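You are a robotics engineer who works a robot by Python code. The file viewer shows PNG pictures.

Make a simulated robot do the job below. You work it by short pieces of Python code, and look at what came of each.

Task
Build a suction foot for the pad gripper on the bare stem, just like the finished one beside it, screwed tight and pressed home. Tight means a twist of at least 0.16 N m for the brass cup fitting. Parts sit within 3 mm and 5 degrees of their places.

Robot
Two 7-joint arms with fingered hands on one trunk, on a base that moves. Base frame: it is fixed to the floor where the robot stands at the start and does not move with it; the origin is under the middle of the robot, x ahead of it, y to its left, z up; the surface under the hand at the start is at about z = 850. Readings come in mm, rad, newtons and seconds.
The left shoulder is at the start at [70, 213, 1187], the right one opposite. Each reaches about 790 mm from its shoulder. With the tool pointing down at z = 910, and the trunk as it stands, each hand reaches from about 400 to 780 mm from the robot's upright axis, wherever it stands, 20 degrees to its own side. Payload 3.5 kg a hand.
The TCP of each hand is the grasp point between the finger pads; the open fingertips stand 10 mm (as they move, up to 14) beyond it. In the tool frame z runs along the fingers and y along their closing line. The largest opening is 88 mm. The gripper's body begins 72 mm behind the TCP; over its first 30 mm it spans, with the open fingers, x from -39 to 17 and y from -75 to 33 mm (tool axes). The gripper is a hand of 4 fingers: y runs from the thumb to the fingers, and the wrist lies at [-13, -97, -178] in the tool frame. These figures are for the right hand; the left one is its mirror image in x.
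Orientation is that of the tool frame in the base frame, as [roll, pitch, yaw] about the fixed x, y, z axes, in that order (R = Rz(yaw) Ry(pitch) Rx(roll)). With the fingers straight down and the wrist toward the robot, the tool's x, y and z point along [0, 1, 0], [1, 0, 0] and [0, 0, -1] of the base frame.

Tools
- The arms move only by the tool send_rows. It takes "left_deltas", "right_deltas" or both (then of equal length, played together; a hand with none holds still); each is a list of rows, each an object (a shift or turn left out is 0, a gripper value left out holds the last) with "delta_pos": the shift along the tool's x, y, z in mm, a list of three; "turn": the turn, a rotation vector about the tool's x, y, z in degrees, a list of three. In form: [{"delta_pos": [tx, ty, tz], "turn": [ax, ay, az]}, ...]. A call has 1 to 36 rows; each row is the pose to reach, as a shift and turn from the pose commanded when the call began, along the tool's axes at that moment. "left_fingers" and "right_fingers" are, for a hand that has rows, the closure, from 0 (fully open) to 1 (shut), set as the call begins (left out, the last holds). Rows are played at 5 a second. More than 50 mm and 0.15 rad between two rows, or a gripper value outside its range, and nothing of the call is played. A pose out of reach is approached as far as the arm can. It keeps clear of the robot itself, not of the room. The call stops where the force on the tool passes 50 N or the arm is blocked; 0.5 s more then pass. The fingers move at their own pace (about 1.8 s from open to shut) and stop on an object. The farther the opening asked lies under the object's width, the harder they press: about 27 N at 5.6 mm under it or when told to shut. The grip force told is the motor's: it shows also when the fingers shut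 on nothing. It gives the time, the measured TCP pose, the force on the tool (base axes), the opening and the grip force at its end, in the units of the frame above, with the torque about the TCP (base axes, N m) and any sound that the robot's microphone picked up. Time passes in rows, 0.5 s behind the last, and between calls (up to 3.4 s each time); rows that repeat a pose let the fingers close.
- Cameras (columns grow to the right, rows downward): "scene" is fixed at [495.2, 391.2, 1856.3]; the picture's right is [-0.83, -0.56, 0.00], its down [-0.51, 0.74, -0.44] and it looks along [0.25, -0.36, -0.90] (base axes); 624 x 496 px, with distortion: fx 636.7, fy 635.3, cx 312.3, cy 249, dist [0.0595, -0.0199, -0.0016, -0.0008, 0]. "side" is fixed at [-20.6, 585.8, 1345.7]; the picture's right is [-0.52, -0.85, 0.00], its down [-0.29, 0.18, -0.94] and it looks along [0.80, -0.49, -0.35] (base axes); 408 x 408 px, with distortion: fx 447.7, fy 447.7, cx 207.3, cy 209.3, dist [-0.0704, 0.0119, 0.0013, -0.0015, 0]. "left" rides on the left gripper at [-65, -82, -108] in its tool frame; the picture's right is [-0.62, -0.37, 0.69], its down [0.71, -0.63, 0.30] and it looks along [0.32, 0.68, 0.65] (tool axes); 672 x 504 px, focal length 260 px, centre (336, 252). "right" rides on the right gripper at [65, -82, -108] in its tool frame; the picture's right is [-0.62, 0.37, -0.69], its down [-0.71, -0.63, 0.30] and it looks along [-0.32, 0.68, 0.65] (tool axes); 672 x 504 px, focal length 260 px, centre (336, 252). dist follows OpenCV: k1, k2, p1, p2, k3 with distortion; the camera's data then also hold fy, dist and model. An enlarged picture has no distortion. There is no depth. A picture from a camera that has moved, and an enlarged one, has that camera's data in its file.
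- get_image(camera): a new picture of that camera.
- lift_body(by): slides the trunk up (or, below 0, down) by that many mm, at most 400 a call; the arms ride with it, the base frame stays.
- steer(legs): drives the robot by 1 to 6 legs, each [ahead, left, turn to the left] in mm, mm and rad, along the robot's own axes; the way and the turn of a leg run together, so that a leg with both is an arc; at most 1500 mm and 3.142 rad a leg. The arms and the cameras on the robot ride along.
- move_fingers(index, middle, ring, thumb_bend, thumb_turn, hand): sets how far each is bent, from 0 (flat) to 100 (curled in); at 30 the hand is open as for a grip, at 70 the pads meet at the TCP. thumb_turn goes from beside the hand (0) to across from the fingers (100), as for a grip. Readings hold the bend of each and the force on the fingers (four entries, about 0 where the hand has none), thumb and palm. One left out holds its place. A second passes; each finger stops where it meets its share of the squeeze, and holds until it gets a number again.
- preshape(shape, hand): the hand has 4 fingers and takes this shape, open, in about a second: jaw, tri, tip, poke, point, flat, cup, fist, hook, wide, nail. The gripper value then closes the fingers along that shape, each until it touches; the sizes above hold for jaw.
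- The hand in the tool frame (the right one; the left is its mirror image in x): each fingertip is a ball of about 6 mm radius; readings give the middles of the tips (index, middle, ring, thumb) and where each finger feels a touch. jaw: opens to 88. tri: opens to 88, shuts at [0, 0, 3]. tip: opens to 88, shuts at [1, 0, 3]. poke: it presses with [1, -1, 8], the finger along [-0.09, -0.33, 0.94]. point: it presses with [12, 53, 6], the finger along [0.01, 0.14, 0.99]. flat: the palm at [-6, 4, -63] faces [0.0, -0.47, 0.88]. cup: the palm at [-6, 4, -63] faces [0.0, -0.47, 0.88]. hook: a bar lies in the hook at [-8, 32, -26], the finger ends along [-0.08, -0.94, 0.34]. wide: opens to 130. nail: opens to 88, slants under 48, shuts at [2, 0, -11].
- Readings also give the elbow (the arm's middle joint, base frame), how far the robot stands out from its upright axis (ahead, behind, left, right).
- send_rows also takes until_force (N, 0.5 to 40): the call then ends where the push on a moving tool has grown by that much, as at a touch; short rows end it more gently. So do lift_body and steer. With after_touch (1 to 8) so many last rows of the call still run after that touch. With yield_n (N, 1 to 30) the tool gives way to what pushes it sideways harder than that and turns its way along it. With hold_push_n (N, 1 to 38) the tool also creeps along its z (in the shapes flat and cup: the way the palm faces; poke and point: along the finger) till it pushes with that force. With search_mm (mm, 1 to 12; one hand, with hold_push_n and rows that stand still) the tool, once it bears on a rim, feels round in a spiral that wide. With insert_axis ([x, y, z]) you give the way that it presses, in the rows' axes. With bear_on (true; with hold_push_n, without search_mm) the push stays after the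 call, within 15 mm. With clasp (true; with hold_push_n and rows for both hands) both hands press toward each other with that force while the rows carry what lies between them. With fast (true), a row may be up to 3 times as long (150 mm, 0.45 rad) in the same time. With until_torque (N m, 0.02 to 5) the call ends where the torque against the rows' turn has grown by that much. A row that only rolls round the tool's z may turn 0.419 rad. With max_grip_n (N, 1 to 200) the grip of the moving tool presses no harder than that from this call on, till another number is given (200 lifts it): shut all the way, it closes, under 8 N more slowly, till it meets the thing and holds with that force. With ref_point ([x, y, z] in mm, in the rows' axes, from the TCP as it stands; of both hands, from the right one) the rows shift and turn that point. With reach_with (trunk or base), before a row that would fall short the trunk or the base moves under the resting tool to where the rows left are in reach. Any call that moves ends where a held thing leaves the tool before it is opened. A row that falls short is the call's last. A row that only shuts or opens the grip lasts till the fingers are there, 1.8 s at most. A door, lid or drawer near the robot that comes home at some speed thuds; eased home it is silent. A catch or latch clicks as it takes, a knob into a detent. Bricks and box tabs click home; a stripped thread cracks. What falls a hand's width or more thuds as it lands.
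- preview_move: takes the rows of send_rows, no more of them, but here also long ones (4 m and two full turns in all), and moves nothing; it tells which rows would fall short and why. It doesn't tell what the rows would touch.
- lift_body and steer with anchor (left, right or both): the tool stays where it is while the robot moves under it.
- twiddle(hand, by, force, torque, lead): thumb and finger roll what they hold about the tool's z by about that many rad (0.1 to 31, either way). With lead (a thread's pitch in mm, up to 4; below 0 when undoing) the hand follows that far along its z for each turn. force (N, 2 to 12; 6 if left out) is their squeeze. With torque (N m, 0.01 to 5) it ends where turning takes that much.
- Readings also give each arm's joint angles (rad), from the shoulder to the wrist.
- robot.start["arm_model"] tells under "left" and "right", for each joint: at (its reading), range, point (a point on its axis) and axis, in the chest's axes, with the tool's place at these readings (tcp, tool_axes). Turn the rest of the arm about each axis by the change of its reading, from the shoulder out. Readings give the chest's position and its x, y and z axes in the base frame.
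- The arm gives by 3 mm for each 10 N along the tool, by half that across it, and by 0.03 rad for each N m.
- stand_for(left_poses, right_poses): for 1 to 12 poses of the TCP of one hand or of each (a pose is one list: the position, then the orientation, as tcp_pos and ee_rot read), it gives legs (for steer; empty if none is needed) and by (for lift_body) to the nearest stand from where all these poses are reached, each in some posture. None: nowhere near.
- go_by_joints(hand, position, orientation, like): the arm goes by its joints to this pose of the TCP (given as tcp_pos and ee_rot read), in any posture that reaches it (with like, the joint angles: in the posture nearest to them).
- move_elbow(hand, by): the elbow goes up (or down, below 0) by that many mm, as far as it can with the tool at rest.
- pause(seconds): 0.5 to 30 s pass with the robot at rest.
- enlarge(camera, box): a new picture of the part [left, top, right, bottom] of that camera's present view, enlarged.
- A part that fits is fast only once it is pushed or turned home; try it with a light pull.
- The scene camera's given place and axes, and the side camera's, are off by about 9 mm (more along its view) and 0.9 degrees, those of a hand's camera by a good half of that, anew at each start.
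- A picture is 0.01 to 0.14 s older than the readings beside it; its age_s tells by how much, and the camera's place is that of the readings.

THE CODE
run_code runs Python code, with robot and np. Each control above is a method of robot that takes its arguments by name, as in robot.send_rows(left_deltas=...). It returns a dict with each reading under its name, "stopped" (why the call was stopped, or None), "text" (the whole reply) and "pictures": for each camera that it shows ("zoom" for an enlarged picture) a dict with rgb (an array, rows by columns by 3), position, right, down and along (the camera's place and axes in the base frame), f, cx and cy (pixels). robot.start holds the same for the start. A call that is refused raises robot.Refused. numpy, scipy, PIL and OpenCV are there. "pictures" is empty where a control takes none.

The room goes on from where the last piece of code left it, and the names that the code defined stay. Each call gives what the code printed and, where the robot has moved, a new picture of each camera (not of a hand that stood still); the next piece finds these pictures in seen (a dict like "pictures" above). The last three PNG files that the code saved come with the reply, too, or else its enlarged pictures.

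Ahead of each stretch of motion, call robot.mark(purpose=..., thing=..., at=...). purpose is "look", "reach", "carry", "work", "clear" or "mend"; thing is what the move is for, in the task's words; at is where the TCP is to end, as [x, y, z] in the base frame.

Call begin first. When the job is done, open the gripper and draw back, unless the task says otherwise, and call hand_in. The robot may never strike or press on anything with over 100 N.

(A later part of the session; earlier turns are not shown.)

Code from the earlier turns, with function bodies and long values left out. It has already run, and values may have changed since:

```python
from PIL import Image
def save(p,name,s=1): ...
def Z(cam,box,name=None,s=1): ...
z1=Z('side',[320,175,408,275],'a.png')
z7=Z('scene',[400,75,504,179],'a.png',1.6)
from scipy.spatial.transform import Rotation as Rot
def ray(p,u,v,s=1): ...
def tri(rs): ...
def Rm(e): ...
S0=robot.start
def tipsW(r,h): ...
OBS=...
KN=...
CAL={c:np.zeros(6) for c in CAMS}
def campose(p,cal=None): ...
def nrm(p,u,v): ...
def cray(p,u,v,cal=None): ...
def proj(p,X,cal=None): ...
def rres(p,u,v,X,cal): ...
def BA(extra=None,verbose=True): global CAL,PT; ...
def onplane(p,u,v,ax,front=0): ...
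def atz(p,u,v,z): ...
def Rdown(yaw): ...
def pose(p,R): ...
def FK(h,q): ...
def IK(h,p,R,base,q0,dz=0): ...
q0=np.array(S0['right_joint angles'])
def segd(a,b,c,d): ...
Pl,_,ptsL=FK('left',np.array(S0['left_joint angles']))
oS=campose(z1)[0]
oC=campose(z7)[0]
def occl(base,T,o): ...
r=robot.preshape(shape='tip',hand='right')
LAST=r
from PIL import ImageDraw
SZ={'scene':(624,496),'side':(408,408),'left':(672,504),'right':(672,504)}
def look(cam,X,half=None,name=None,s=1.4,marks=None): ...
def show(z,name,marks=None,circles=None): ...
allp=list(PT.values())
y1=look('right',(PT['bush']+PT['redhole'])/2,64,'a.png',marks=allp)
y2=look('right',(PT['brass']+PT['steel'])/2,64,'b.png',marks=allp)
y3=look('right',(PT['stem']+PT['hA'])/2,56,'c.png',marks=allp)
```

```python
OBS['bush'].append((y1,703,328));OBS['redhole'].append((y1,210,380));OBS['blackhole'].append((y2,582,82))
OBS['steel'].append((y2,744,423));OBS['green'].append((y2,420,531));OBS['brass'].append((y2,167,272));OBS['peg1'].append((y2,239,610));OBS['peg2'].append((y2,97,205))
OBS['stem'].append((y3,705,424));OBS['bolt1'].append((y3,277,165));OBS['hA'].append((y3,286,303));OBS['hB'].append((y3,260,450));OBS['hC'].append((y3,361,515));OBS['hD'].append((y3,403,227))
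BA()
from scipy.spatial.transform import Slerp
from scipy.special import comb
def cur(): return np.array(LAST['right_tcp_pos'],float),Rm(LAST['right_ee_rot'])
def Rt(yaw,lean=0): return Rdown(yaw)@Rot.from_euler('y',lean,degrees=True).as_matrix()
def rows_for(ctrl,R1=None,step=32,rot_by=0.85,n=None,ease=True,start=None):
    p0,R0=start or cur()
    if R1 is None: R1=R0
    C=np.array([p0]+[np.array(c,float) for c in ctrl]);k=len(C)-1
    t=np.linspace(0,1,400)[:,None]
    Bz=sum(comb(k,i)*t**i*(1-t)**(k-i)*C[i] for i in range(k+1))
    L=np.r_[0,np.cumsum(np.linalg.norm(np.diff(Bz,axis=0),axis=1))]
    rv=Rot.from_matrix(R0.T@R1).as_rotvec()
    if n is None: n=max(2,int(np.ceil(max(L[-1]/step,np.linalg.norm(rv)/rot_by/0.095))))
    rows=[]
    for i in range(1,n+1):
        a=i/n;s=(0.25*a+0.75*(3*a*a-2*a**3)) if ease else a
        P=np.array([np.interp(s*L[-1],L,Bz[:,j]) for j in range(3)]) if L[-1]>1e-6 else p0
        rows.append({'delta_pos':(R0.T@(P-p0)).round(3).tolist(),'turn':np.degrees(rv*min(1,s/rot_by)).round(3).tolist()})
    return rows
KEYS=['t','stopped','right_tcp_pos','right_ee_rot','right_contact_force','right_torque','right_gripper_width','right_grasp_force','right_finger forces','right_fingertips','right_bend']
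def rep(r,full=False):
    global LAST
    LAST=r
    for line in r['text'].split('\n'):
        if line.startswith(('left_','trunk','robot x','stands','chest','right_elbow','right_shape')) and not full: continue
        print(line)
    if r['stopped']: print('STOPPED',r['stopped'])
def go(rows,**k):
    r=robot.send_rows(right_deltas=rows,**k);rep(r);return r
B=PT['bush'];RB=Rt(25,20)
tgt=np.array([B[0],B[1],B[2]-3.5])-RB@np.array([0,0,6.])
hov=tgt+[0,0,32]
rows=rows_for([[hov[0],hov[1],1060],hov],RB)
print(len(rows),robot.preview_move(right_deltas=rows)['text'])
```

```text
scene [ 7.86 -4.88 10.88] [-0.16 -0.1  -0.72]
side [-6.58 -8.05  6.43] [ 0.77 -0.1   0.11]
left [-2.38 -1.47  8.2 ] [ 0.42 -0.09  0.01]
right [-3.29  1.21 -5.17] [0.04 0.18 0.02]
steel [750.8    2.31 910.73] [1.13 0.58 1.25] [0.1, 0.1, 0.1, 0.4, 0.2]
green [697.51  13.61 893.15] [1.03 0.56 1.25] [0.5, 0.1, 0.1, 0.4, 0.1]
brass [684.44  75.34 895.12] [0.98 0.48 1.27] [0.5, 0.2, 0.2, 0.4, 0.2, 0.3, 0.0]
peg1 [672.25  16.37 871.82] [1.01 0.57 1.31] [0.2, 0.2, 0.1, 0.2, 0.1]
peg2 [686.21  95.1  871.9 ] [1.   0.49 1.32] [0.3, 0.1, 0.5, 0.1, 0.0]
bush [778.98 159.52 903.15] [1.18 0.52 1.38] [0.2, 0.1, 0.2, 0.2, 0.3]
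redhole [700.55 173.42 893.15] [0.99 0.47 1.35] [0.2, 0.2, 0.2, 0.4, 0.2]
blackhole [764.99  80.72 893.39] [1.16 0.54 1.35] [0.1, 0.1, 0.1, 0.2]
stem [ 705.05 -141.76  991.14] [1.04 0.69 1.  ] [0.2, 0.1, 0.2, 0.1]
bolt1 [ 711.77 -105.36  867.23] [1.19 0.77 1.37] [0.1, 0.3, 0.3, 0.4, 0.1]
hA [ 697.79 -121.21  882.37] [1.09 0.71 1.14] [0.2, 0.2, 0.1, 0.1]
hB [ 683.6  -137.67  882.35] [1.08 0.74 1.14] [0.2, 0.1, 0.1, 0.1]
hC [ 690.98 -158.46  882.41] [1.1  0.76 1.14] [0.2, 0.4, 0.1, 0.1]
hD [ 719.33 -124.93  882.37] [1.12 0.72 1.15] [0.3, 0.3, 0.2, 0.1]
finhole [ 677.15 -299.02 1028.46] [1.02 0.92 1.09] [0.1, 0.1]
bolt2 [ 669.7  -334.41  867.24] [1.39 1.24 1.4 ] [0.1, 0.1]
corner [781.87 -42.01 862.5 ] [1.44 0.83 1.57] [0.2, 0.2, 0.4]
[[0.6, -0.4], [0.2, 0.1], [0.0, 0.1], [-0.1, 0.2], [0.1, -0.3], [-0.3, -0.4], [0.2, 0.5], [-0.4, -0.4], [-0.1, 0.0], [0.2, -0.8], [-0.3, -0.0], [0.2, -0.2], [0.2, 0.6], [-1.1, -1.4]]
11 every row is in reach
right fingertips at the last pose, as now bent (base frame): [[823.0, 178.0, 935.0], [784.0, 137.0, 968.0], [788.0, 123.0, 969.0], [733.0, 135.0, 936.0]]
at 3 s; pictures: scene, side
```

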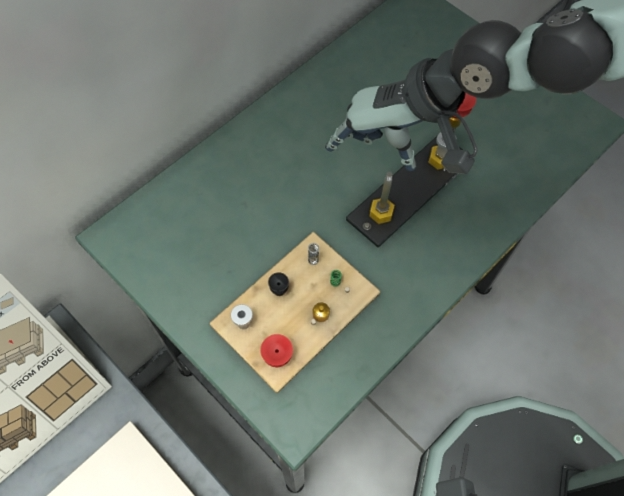

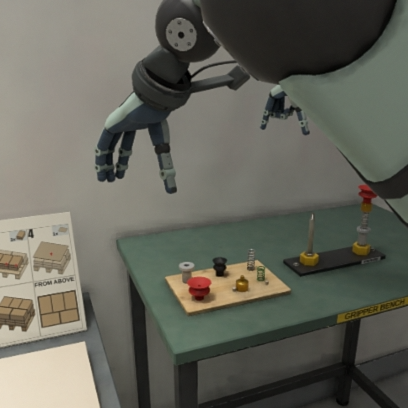

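```python
robot.mark(purpose='reach',thing='grey bushing',at=hov.round(1).tolist())
r=go(rows,right_fingers=0.42)
print(hov, Rot.from_matrix(cur()[1].T@RB).as_rotvec())
T=tipsW(LAST,'right');print(T)
mk=[PT['bush'],T[0],T[3]]
y4=look('right',PT['bush']+[0,0,12],75,'a.png',marks=mk)
y5=look('side',PT['bush']+[0,0,15],34,'b.png',s=2,marks=mk)
y6=look('scene',PT['bush']+[0,0,15],52,'c.png',s=1.5,marks=mk)
for z in (y4,y5,y6): print(proj(z,np.array(mk)).round().tolist())
```

```text
t: 5.8
right_tcp_pos: [777.9, 157.4, 935.7]
right_ee_rot: [-3.139, -0.349, 2.008]
right_contact_force: [0.2, -0.2, -0.2]
right_torque: [0.0, -0.01, -0.02]
right_gripper_width: 49.5
right_grasp_force: 0.1
right_bend: [47.0, 93.0, 95.0, 48.0, 100.0]
right_finger forces: [0.1, 0.0, 0.0, 0.0, 0.0, 0.0]
right_fingertips: [[-0.4, 31.7, 3.5], [-7.5, -3.0, -38.8], [-20.5, -5.8, -46.9], [-0.3, -31.7, 1.5]]
right_joint angles: [1.866, 0.192, 0.689, 1.154, 0.264, -0.143, -0.295]
right joints allow a turn about the tool's z of: [0.873, -0.873]
[779.84 157.66 937.28] [-0.  0.  0.]
[[806.25 171.59 932.2 ]
 [783.88 137.77 969.6 ]
 [787.71 123.01 972.78]
 [749.09 144.16 934.27]]
[[428.0, 395.0], [652.0, 84.0], [400.0, 597.0]]
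[[415.0, 481.0], [285.0, 300.0], [567.0, 369.0]]
[[479.0, 403.0], [292.0, 312.0], [657.0, 365.0]]
at 6 s; pictures: scene, right, side, a.png, b.png, c.png
```

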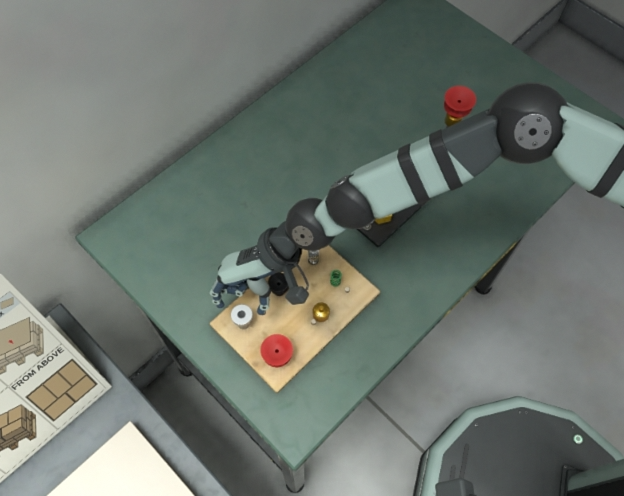

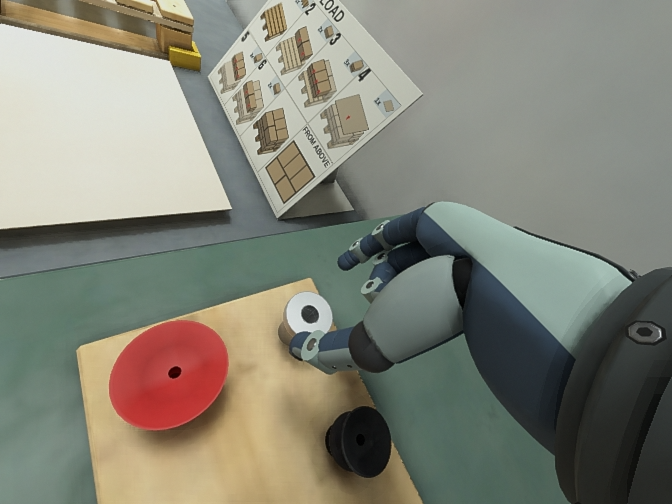

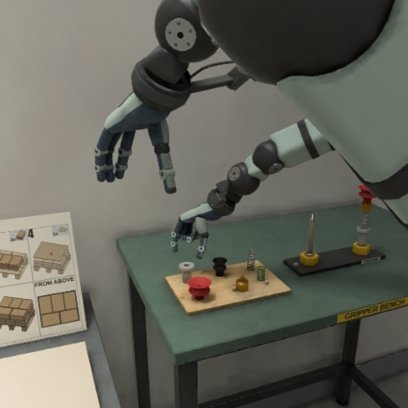

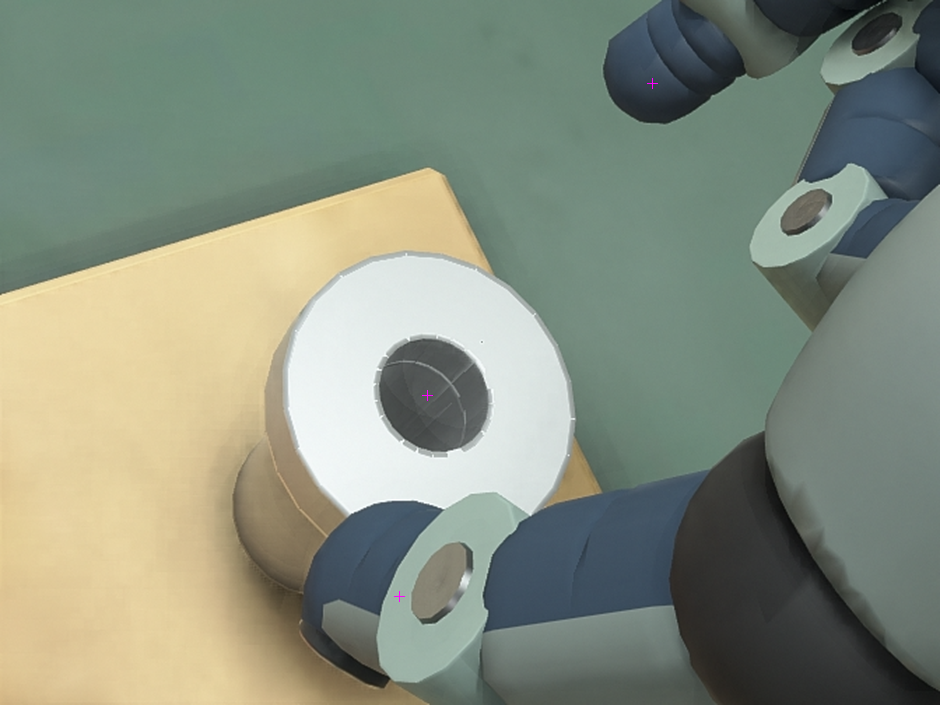

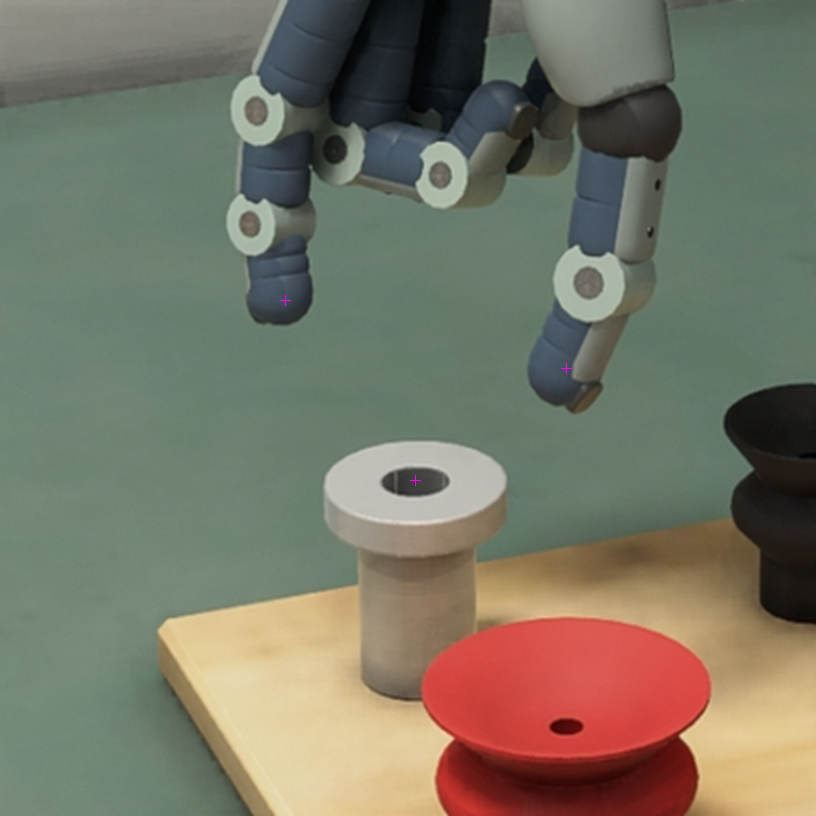

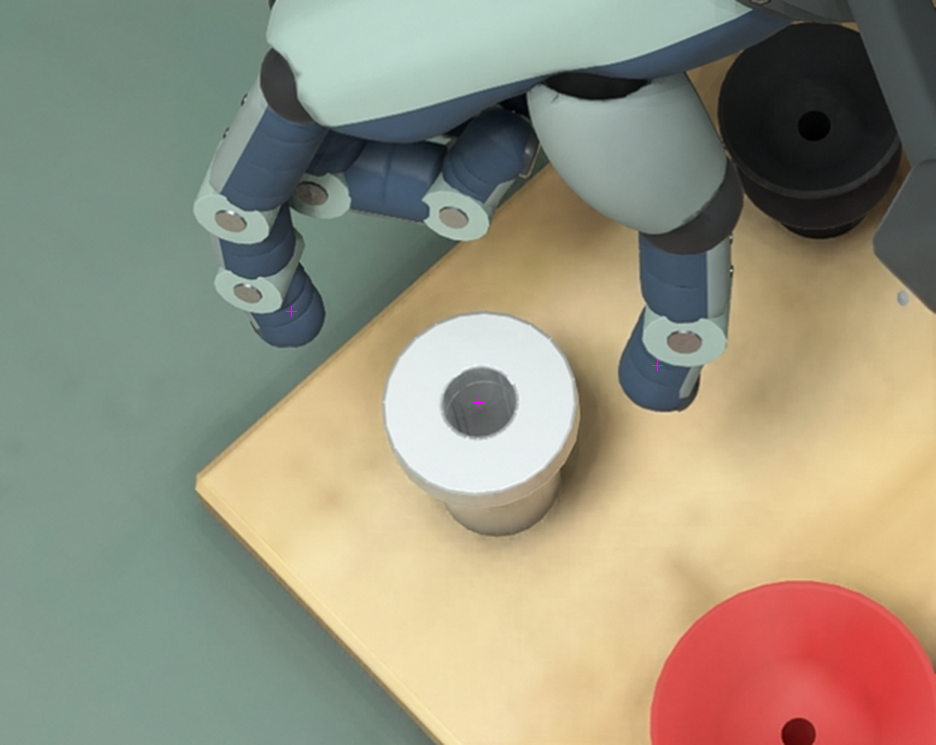

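```python
OBS['bush'].append((y4,434,396))
KN+= [(y5,281,293,T[0],.7),(y5,561,372,T[3],.9),(y6,291,313,T[0],.7),(y6,657,373,T[3],.9),(y4,654,74,T[0],.6)]
BA(verbose=False);print({k:PT[k] for k in('bush','stem','steel','brass','redhole')})
B=PT['bush'];RB=Rt(25,20)@Rot.from_euler('x',-1.3,degrees=True).as_matrix()
tgt=np.array([B[0],B[1],B[2]-3.2])-RB@np.array([-0.3,0,2.7])
robot.mark(purpose='reach',thing='grey bushing',at=tgt.round(1).tolist())
r=go(rows_for([tgt],RB,n=4))
T=tipsW(LAST,'right');print(tgt,T[[0,3]],T[[0,3]].mean(0),B)
mk=[PT['bush'],T[0],T[3]]
y7=look('right',PT['bush'],75,'a.png',marks=mk)
y8=look('side',PT['bush'],34,'b.png',s=2,marks=mk)
y9=look('scene',PT['bush'],52,'c.png',s=1.5,marks=mk)
```

```text
{'bush': array([779.21, 158.94, 902.76]), 'stem': array([ 704.96, -142.33,  991.02]), 'steel': array([750.87,   1.71, 910.47]), 'brass': array([684.53,  74.81, 894.81]), 'redhole': array([700.73, 172.89, 892.75])}
t: 7.8
right_tcp_pos: [781.4, 157.1, 904.5]
right_ee_rot: [3.117, -0.352, 2.009]
right_contact_force: [0.8, 0.5, 0.1]
right_torque: [0.01, 0.02, 0.03]
right_gripper_width: 49.5
right_grasp_force: 0.1
right_bend: [47.0, 93.0, 95.0, 48.0, 100.0]
right_finger forces: [0.0, 0.1, 0.1, 0.0, 0.0, 0.1]
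right_fingertips: [[-0.4, 31.7, 3.5], [-7.5, -3.0, -38.8], [-20.5, -5.8, -46.9], [-0.3, -31.7, 1.5]]
right_joint angles: [1.791, 0.187, 0.674, 1.124, 0.211, -0.082, -0.309]
right joints allow a turn about the tool's z of: [0.873, -0.873]
[779.43 158.33 902.2 ] [[809.94 171.09 901.81]
 [752.52 144.13 902.26]] [781.23 157.61 902.03] [779.21 158.94 902.76]
at 8 s; pictures: scene, right, side, a.png, b.png, c.png
```

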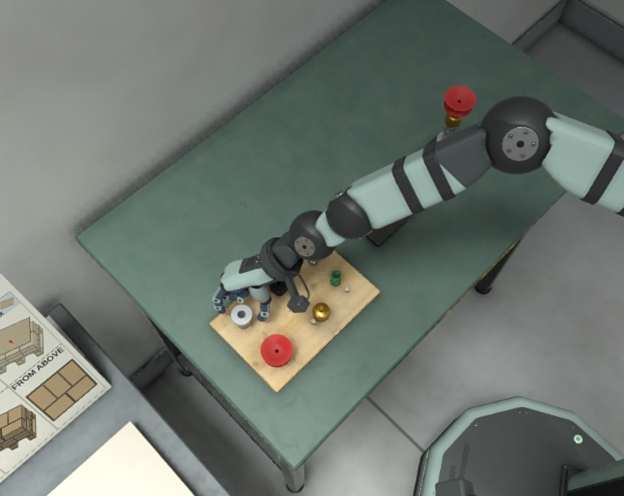

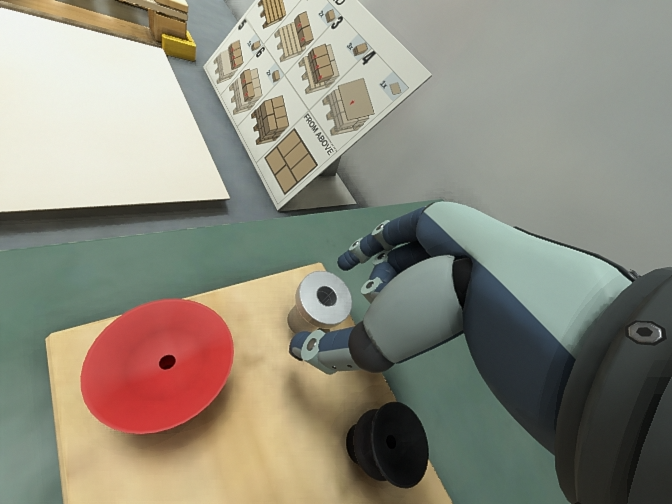

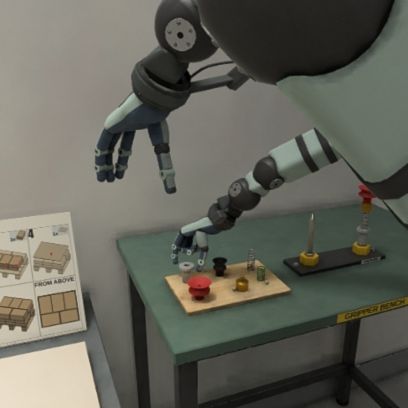

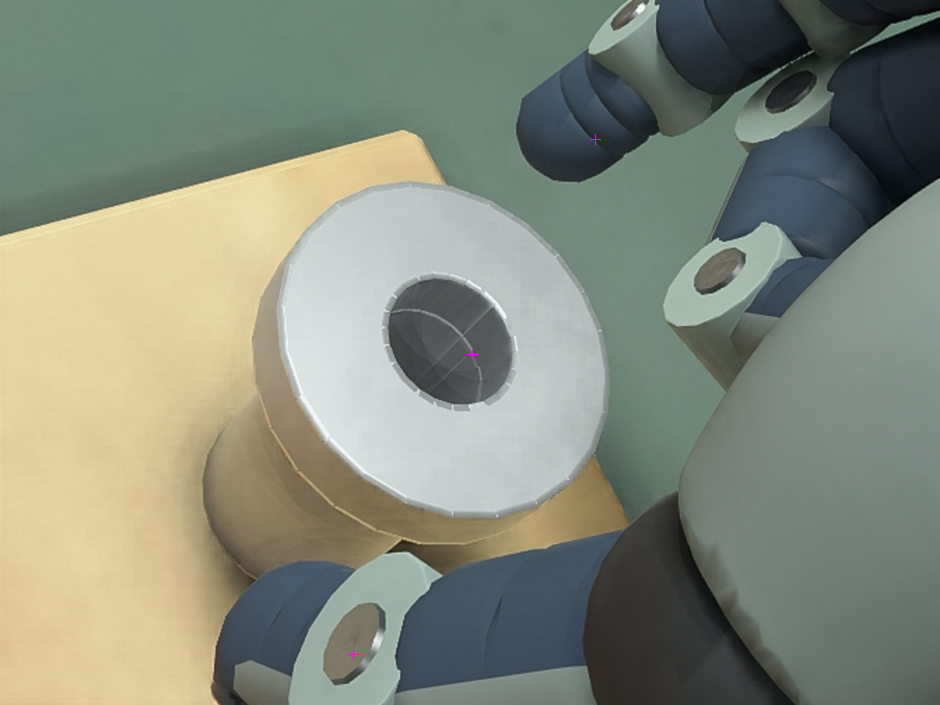

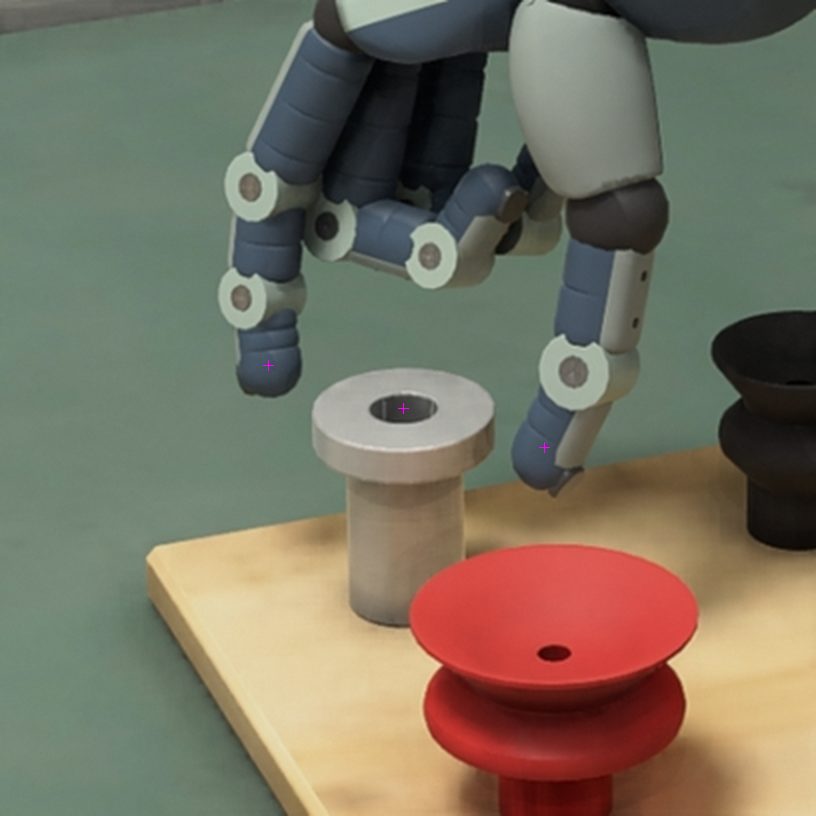

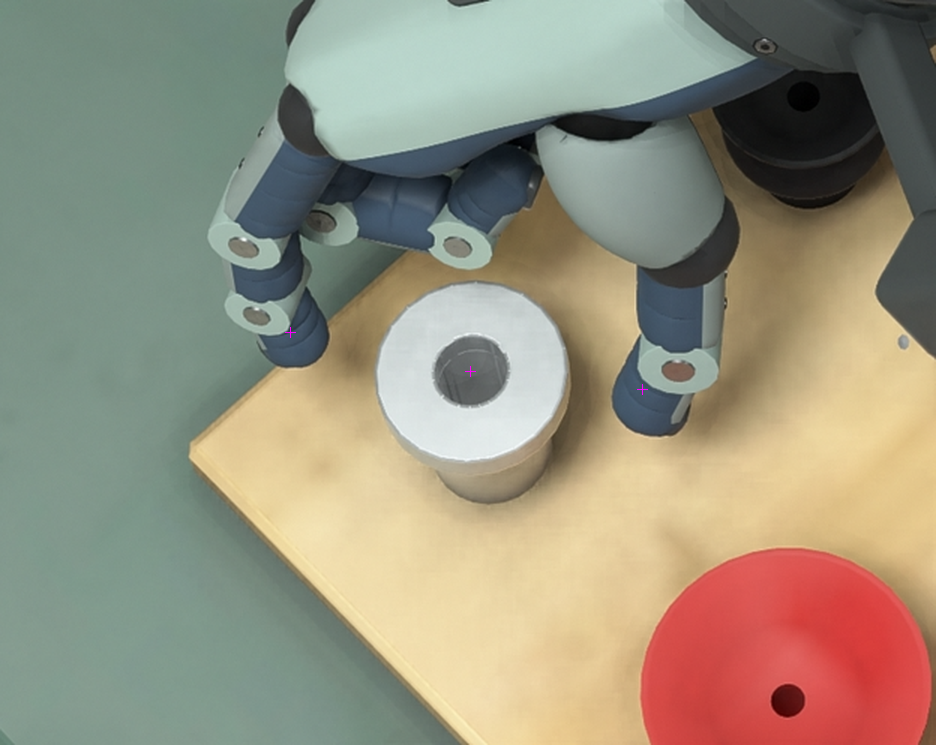

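```python
r=robot.get_image(camera='right');print(r.keys());print(r['text'])
for z in (y1,y4,y7,r['pictures']['right']): print(z['position'],z['right'],z['down'],z['along'])
p,R=cur();print(p+R@np.array([65,-82,-108.]))
P0,R0=np.array(S0['right_tcp_pos']),Rm(S0['right_ee_rot']);c=S0['pictures']['right']
camT=R0.T@(c['position']-P0);camR=R0.T@np.array([c['right'],c['down'],c['along']]).T;print(camT,camR)
def tcp_from(z):
    Rc=np.array([z['right'],z['down'],z['along']]).T;R=Rc@np.linalg.inv(camR);U,_,Vt=np.linalg.svd(R);R=U@Vt
    return z['position']-R@camT,R
for z in (y1,y4,y7): print(tcp_from(z)[0],Rot.from_matrix(tcp_from(z)[1]).as_euler('xyz').round(4).tolist())
```

```text
dict_keys(['stopped', 'text', 'taken', 'pictures'])
taken
[ 590.1   12.3 1310. ] [ 0.55 -0.47  0.69] [-0.37 -0.88 -0.3 ] [ 0.75 -0.09 -0.65]
[ 695.7  144.1 1059.2] [ 0.68 -0.58  0.44] [-0.33 -0.78 -0.53] [ 0.65  0.22 -0.72]
[ 694.8  144.9 1024.8] [ 0.67 -0.6   0.44] [-0.33 -0.77 -0.55] [ 0.67  0.22 -0.71]
[ 694.8  144.9 1024.8] [ 0.67 -0.6   0.44] [-0.33 -0.77 -0.55] [ 0.67  0.22 -0.71]
[ 694.38  143.36 1026.37]
[  63.43  -80.89 -107.91] [[-0.62 -0.71 -0.32]
 [ 0.37 -0.63  0.68]
 [-0.69  0.3   0.66]]
[ 687.33  -21.73 1202.3 ] [3.1402, 0.0016, 1.8996]
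[778.94 157.67 936.33] [3.1396, -0.3457, 2.0105]
[780.5  159.38 903.74] [3.1147, -0.3509, 2.0087]
at 8 s; pictures: none, as the robot has not moved
```

```python
def T2(*obs): return tri([cray(*o) for o in obs])
ti=T2((y8,269,366),(y9,296,334));tt=T2((y8,545,456),(y9,650,398));bb=T2((y8,403,409),(y9,472,371))
print(ti,tt,bb)
mid=(ti[0]+tt[0])/2;print('mid-flange centre',mid-(bb[0]-[0,0,3]), Rdown(25).T@(mid-(bb[0]-[0,0,3])))
print('y5/6',T2((y5,281,293),(y6,291,313)),T2((y5,561,372),(y6,657,373)))
# hand camera ray to the bushing top in the tool frame
def toolray(z,u,v):
    c=CAL['right'];Rc=camRn@Rot.from_rotvec(c[3:]).as_matrix();o=np.array([65,-82,-108.])+camRn@c[:3]
    d=Rc@nrm(z,u,v);return o,d/np.linalg.norm(d)
U,_,Vt=np.linalg.svd(camR);camRn=U@Vt
o,d=toolray(y7,567,131);X=np.array([-0.4,31.7,3.5]);print('index miss',np.cross(d,np.cross(X-o,d)))
o,d=toolray(y7,450,342);print([ (o+d*t).round(1).tolist() for t in (145,148,151,154)])
```

```text
(array([808.82, 171.19, 902.3 ]), [0.3, 0.3]) (array([750.9 , 144.73, 901.46]), [0.3, 0.3]) (array([779.09, 158.86, 902.69]), [0.2, 0.2])
mid-flange centre [ 0.77 -0.9   2.19] [-1.14  0.32 -2.19]
y5/6 (array([805.91, 171.88, 933.68]), [0.2, 0.2]) (array([748.54, 145.02, 933.97]), [0.2, 0.2])
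index miss [-1.42  0.54 -1.4 ]
[[7.3, -7.5, -4.5], [6.0, -5.9, -2.3], [4.8, -4.2, -0.2], [3.5, -2.5, 2.0]]
at 8 s; pictures: none, as the robot has not moved
```

```python
CMD=[None,None]
def shiftW(dW,R=None):
    R=cur()[1] if R is None else R
    return (R.T@np.array(dW,float)).round(3).tolist()
d=shiftW([-0.77,0.9,-2.5])
r=go([{'delta_pos':d}])
robot.mark(purpose='reach',thing='grey bushing',at=[779.8,158.2,902])
r=go([{'delta_pos':[0,0,0]}],right_fingers=1.0,max_grip_n=12)
T=tipsW(LAST,'right')
y10=look('right',PT['bush'],75,'a.png')
y11=look('side',PT['bush'],34,'b.png',s=2,marks=[PT['bush']])
y12=look('scene',PT['bush'],52,'c.png',s=1.5,marks=[PT['bush']])
```

```text
t: 8.4
right_tcp_pos: [780.0, 157.3, 900.6]
right_ee_rot: [3.121, -0.351, 2.008]
right_contact_force: [-0.5, -1.0, 0.2]
right_torque: [0.0, 0.01, -0.02]
right_gripper_width: 49.5
right_grasp_force: 0.1
right_bend: [47.0, 93.0, 95.0, 48.0, 100.0]
right_finger forces: [0.0, 0.1, 0.0, 0.0, 0.1, 0.1]
right_fingertips: [[-0.4, 31.7, 3.5], [-7.5, -3.0, -38.8], [-20.5, -5.8, -46.9], [-0.3, -31.7, 1.5]]
right_joint angles: [1.785, 0.185, 0.674, 1.127, 0.209, -0.075, -0.307]
right joints allow a turn about the tool's z of: [0.873, -0.873]
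t: 10.1
right_tcp_pos: [780.2, 157.4, 900.8]
right_ee_rot: [3.121, -0.351, 2.008]
right_contact_force: [0.0, 0.4, 0.1]
right_mean force: [0.07, -0.04, -0.07]
right_torque: [0.02, -0.03, 0.03]
right_gripper_width: 26.4
right_grasp_force: 12.1
right_bend: [58.0, 96.0, 98.0, 58.0, 100.0]
right_finger forces: [10.4, 0.0, 0.0, 0.0, 10.5, 0.1]
right_fingertips: [[0.7, 18.6, 2.3], [-6.7, -2.8, -44.0], [-20.6, -5.9, -50.0], [-0.2, -20.9, 1.8]]
right_touch: [[0.3, 15.4, 2.2], -, -, [0.3, -16.6, 1.7]]
right_joint angles: [1.785, 0.185, 0.674, 1.127, 0.209, -0.075, -0.307]
right joints allow a turn about the tool's z of: [0.873, -0.873]
at 10 s; pictures: scene, right, side, a.png, b.png, c.png
```

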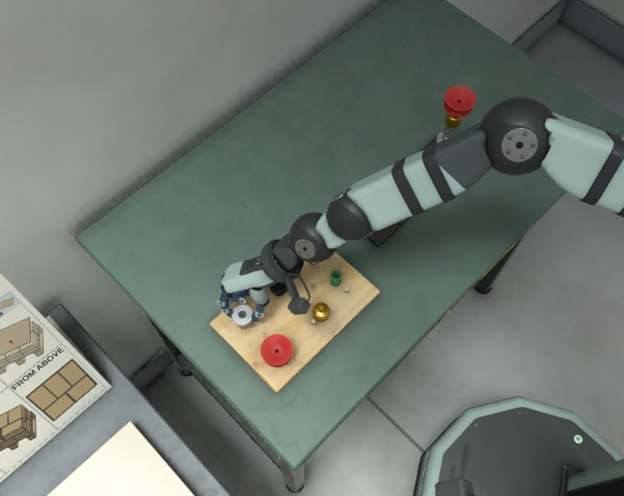

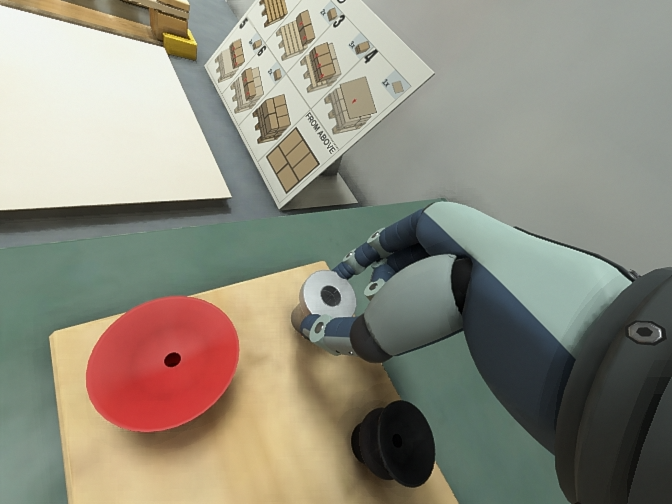

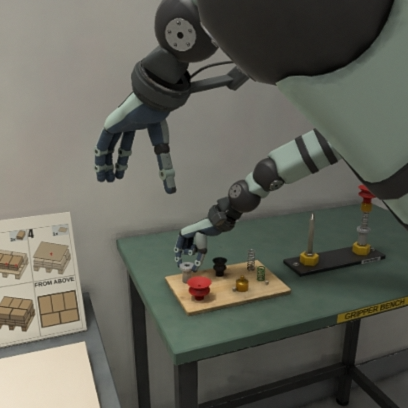

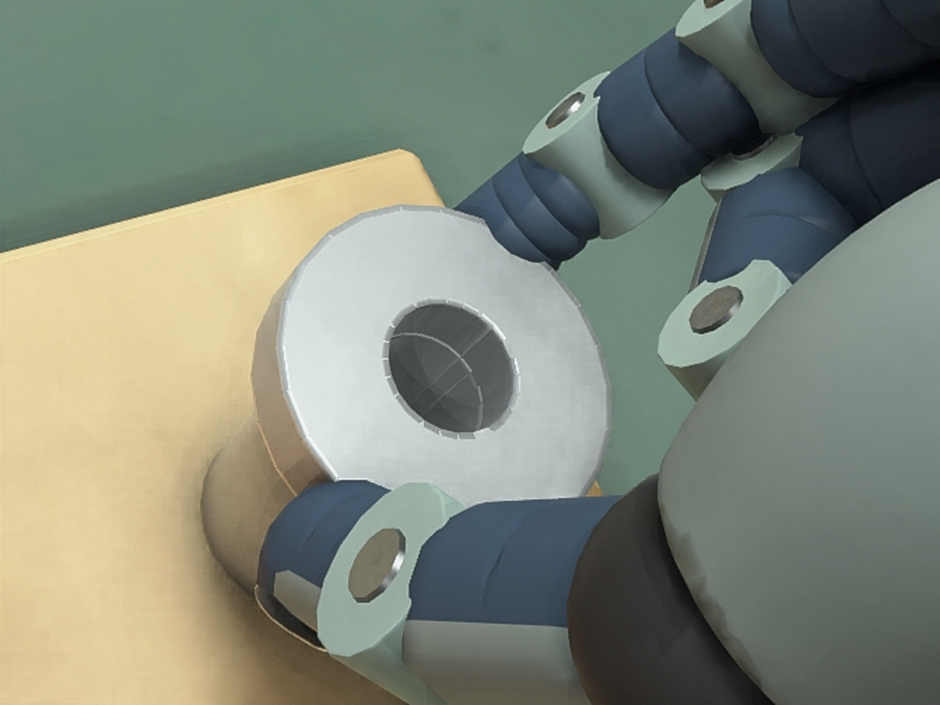

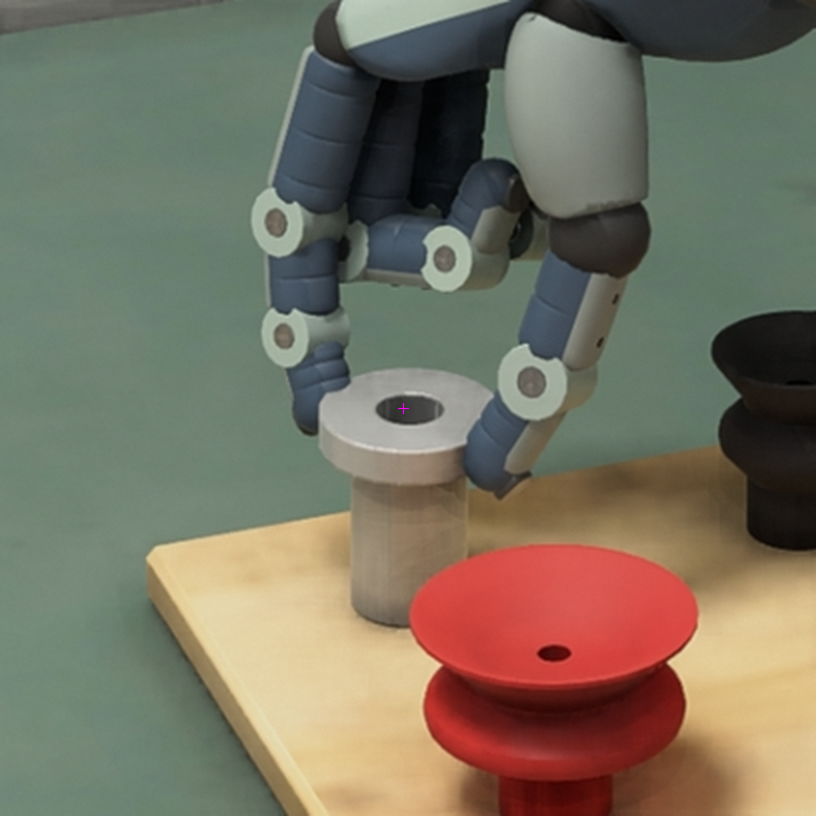

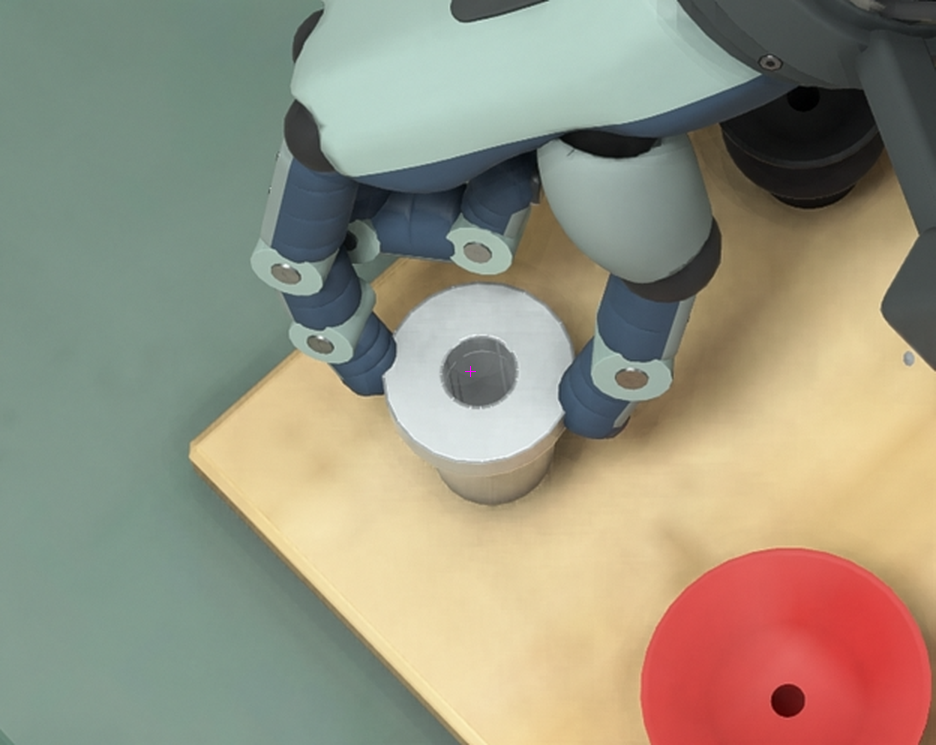

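```python
bt=T2((y11,410,409),(y12,479,372));print(bt)
p,R=cur();p=np.array([780.1,157.5,900.9])
topT=R.T@(bt[0]-p);axT=R.T@np.array([0,0,-1.]);print(topT,axT)
St=PT['stem']
R1=Rot.from_euler('z',-25,degrees=True).as_matrix()@R
tgt=St+[0,0,47]-R1@topT
rows=rows_for([p+[0,0,170],[tgt[0]+10,tgt[1]+60,1090],tgt+[0,0,55],tgt],R1,step=30,start=(p,R))
W=np.array([p+R@np.array(x['delta_pos']) for x in rows]);print(W.round())
print(robot.preview_move(right_deltas=rows)['text'])
```

```text
(array([777.79, 158.26, 903.06]), [0.1, 0.1])
[ 2.3  -1.74 -1.5 ] [-0.34 -0.02  0.94]
[[ 780.  157.  913.]
 [ 779.  154.  933.]
 [ 777.  145.  959.]
 [ 773.  129.  986.]
 [ 766.  104. 1012.]
 [ 758.   72. 1034.]
 [ 749.   36. 1052.]
 [ 740.   -2. 1064.]
 [ 730.  -40. 1072.]
 [ 722.  -75. 1076.]
 [ 715. -107. 1074.]
 [ 709. -132. 1064.]
 [ 707. -143. 1048.]
 [ 707. -144. 1036.]]
every row is in reach
right fingertips at the last pose, as now bent (base frame): [[723.0, -142.0, 1034.0], [701.0, -165.0, 1075.0], [698.0, -180.0, 1076.0], [684.0, -142.0, 1033.0]]
at 10 s; pictures: scene, side
```

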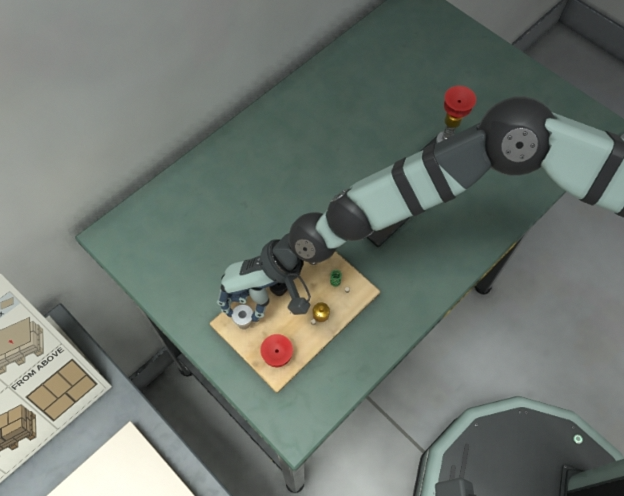

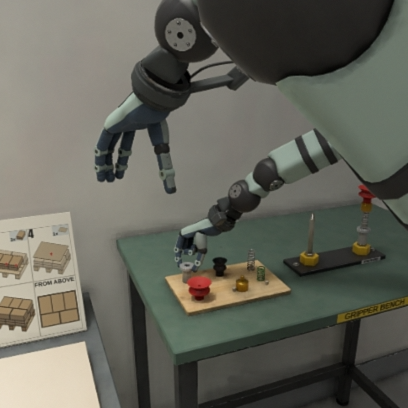

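```python
robot.mark(purpose='carry',thing='grey bushing',at=tgt.round(1).tolist())
r=go(rows)
CMD=[tgt.copy(),R1.copy()]
def ring(c,r): return (np.array(c,float),r)
y13=look('side',St+[0,0,25],26,s=2);y14=look('scene',St+[0,0,25],45,s=1.5);y15=look('right',St+[0,0,25],75)
cs=[ring(St+[0,0,47],17),ring(St+[0,0,47],6.5),ring(St+[0,0,7],11),ring(St,4)]
show(y13,'a.png',circles=cs);show(y14,'b.png',circles=cs);show(y15,'c.png')
```

```text
t: 14.0
right_tcp_pos: [705.6, -144.0, 1036.6]
right_ee_rot: [3.116, -0.352, 1.573]
right_contact_force: [-0.1, 0.1, -0.6]
right_torque: [0.04, -0.02, -0.02]
right_gripper_width: 26.0
right_grasp_force: 12.4
right_bend: [58.0, 100.0, 100.0, 57.0, 100.0]
right_finger forces: [11.1, 0.1, 0.1, 0.1, 11.0, 0.0]
right_fingertips: [[0.2, 18.8, 2.2], [-7.9, -1.3, -48.4], [-21.1, -3.3, -54.1], [-0.2, -19.4, 2.5]]
right_touch: [[-0.3, 15.9, 2.9], -, -, [0.2, -16.6, 2.1]]
right_joint angles: [2.698, 1.112, 0.407, 2.086, 0.719, 0.175, -0.326]
right joints allow a turn about the tool's z of: [4.014, -4.014]
at 14 s; pictures: scene, right, side, a.png, b.png, c.png
```

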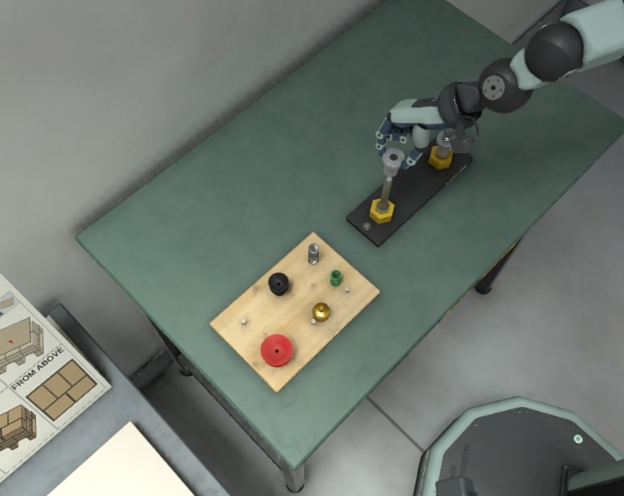

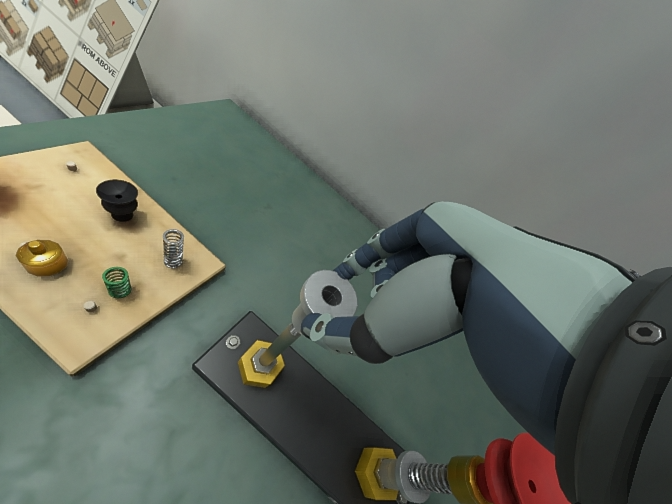

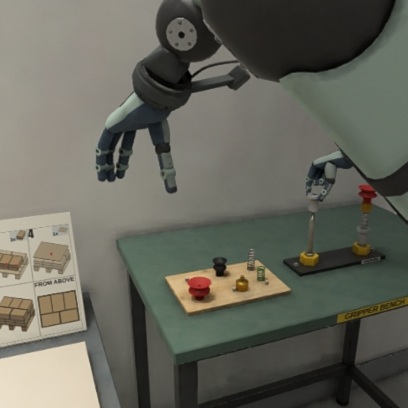

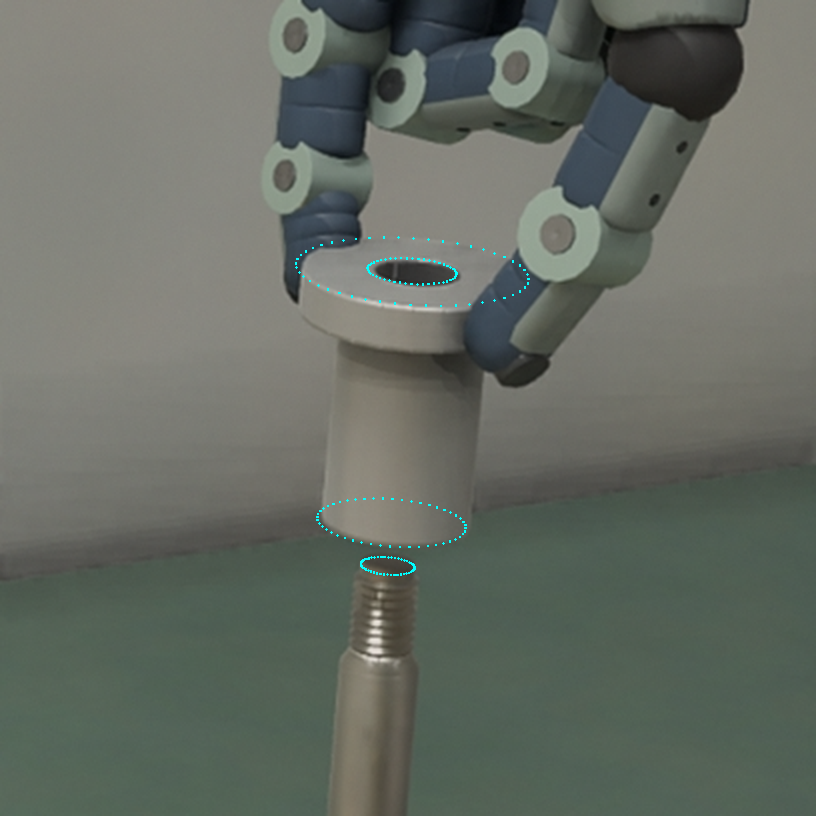

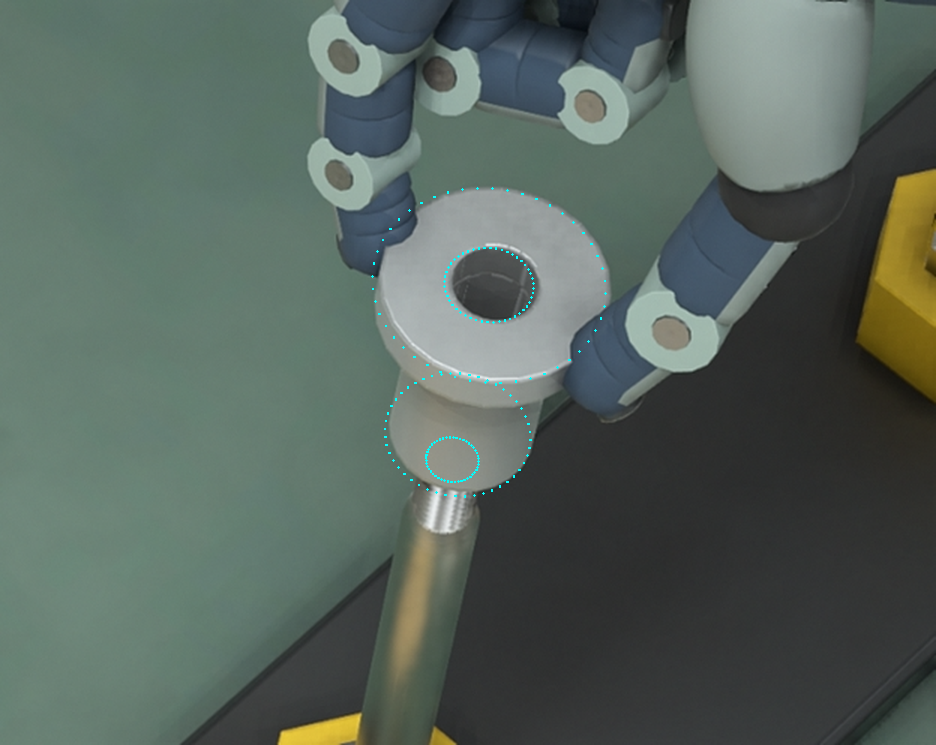

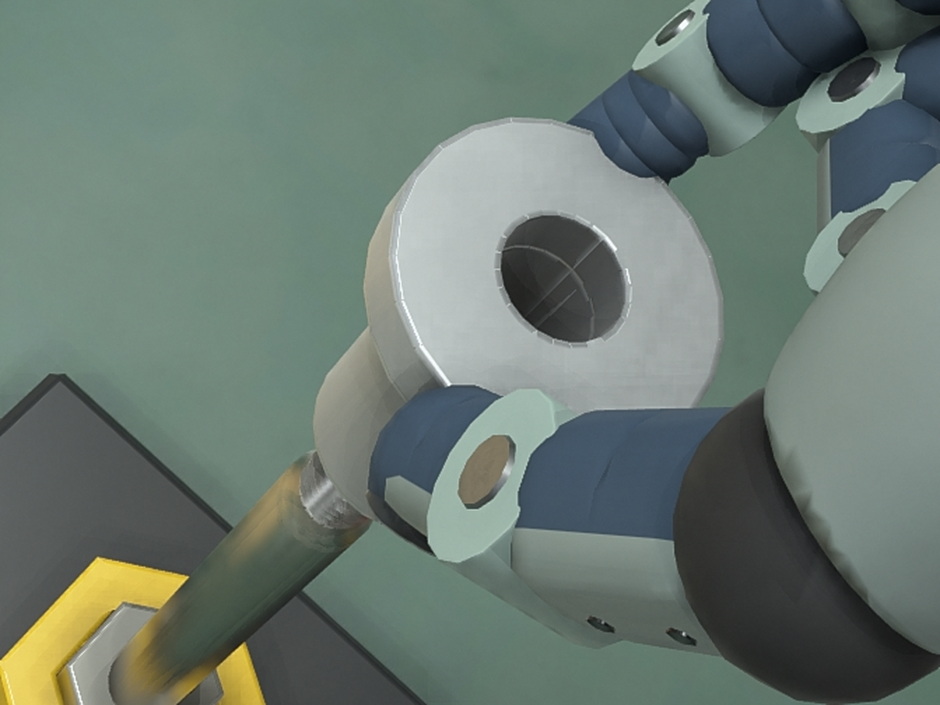

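```python
def line_rows(dWs,R=None): return [{'delta_pos':shiftW(d,R)} for d in dWs]
dz=[4,12,24,36,48,60,72,84,96,104,109,113]
robot.mark(purpose='carry',thing='grey bushing',at=(CMD[0]+[0.5,0.4,-110.5]).round(1).tolist())
r=go(line_rows([[0.5,0.4,-z] for z in dz],CMD[1]),until_force=6)
y13=look('side',St+[0,0,-55],34,s=2);y14=look('scene',St+[0,0,-55],52,s=1.5)
cs=[ring([St[0],St[1],927.5],17)]
show(y13,'a.png',circles=cs);show(y14,'b.png',circles=cs)
```

```text
t: 19.1
right_tcp_pos: [706.3, -141.8, 925.3]
right_ee_rot: [3.113, -0.354, 1.574]
right_contact_force: [-0.7, -0.7, 5.1]
right_torque: [0.03, 0.0, -0.02]
right_gripper_width: 26.5
right_grasp_force: 12.1
right_bend: [58.0, 100.0, 100.0, 57.0, 100.0]
right_finger forces: [11.0, 0.1, 0.0, 0.0, 11.4, 0.0]
right_fingertips: [[-0.4, 18.1, 3.1], [-7.9, -1.3, -48.4], [-21.3, -2.5, -54.4], [-0.2, -19.4, 2.5]]
right_touch: [[-0.1, 14.7, 3.4], -, -, [0.2, -16.1, 2.1]]
right_joint angles: [2.334, 1.108, 0.367, 2.037, 0.38, 0.379, -0.468]
right joints allow a turn about the tool's z of: [4.014, -4.014]
at 19 s; pictures: scene, right, side, a.png, b.png
```

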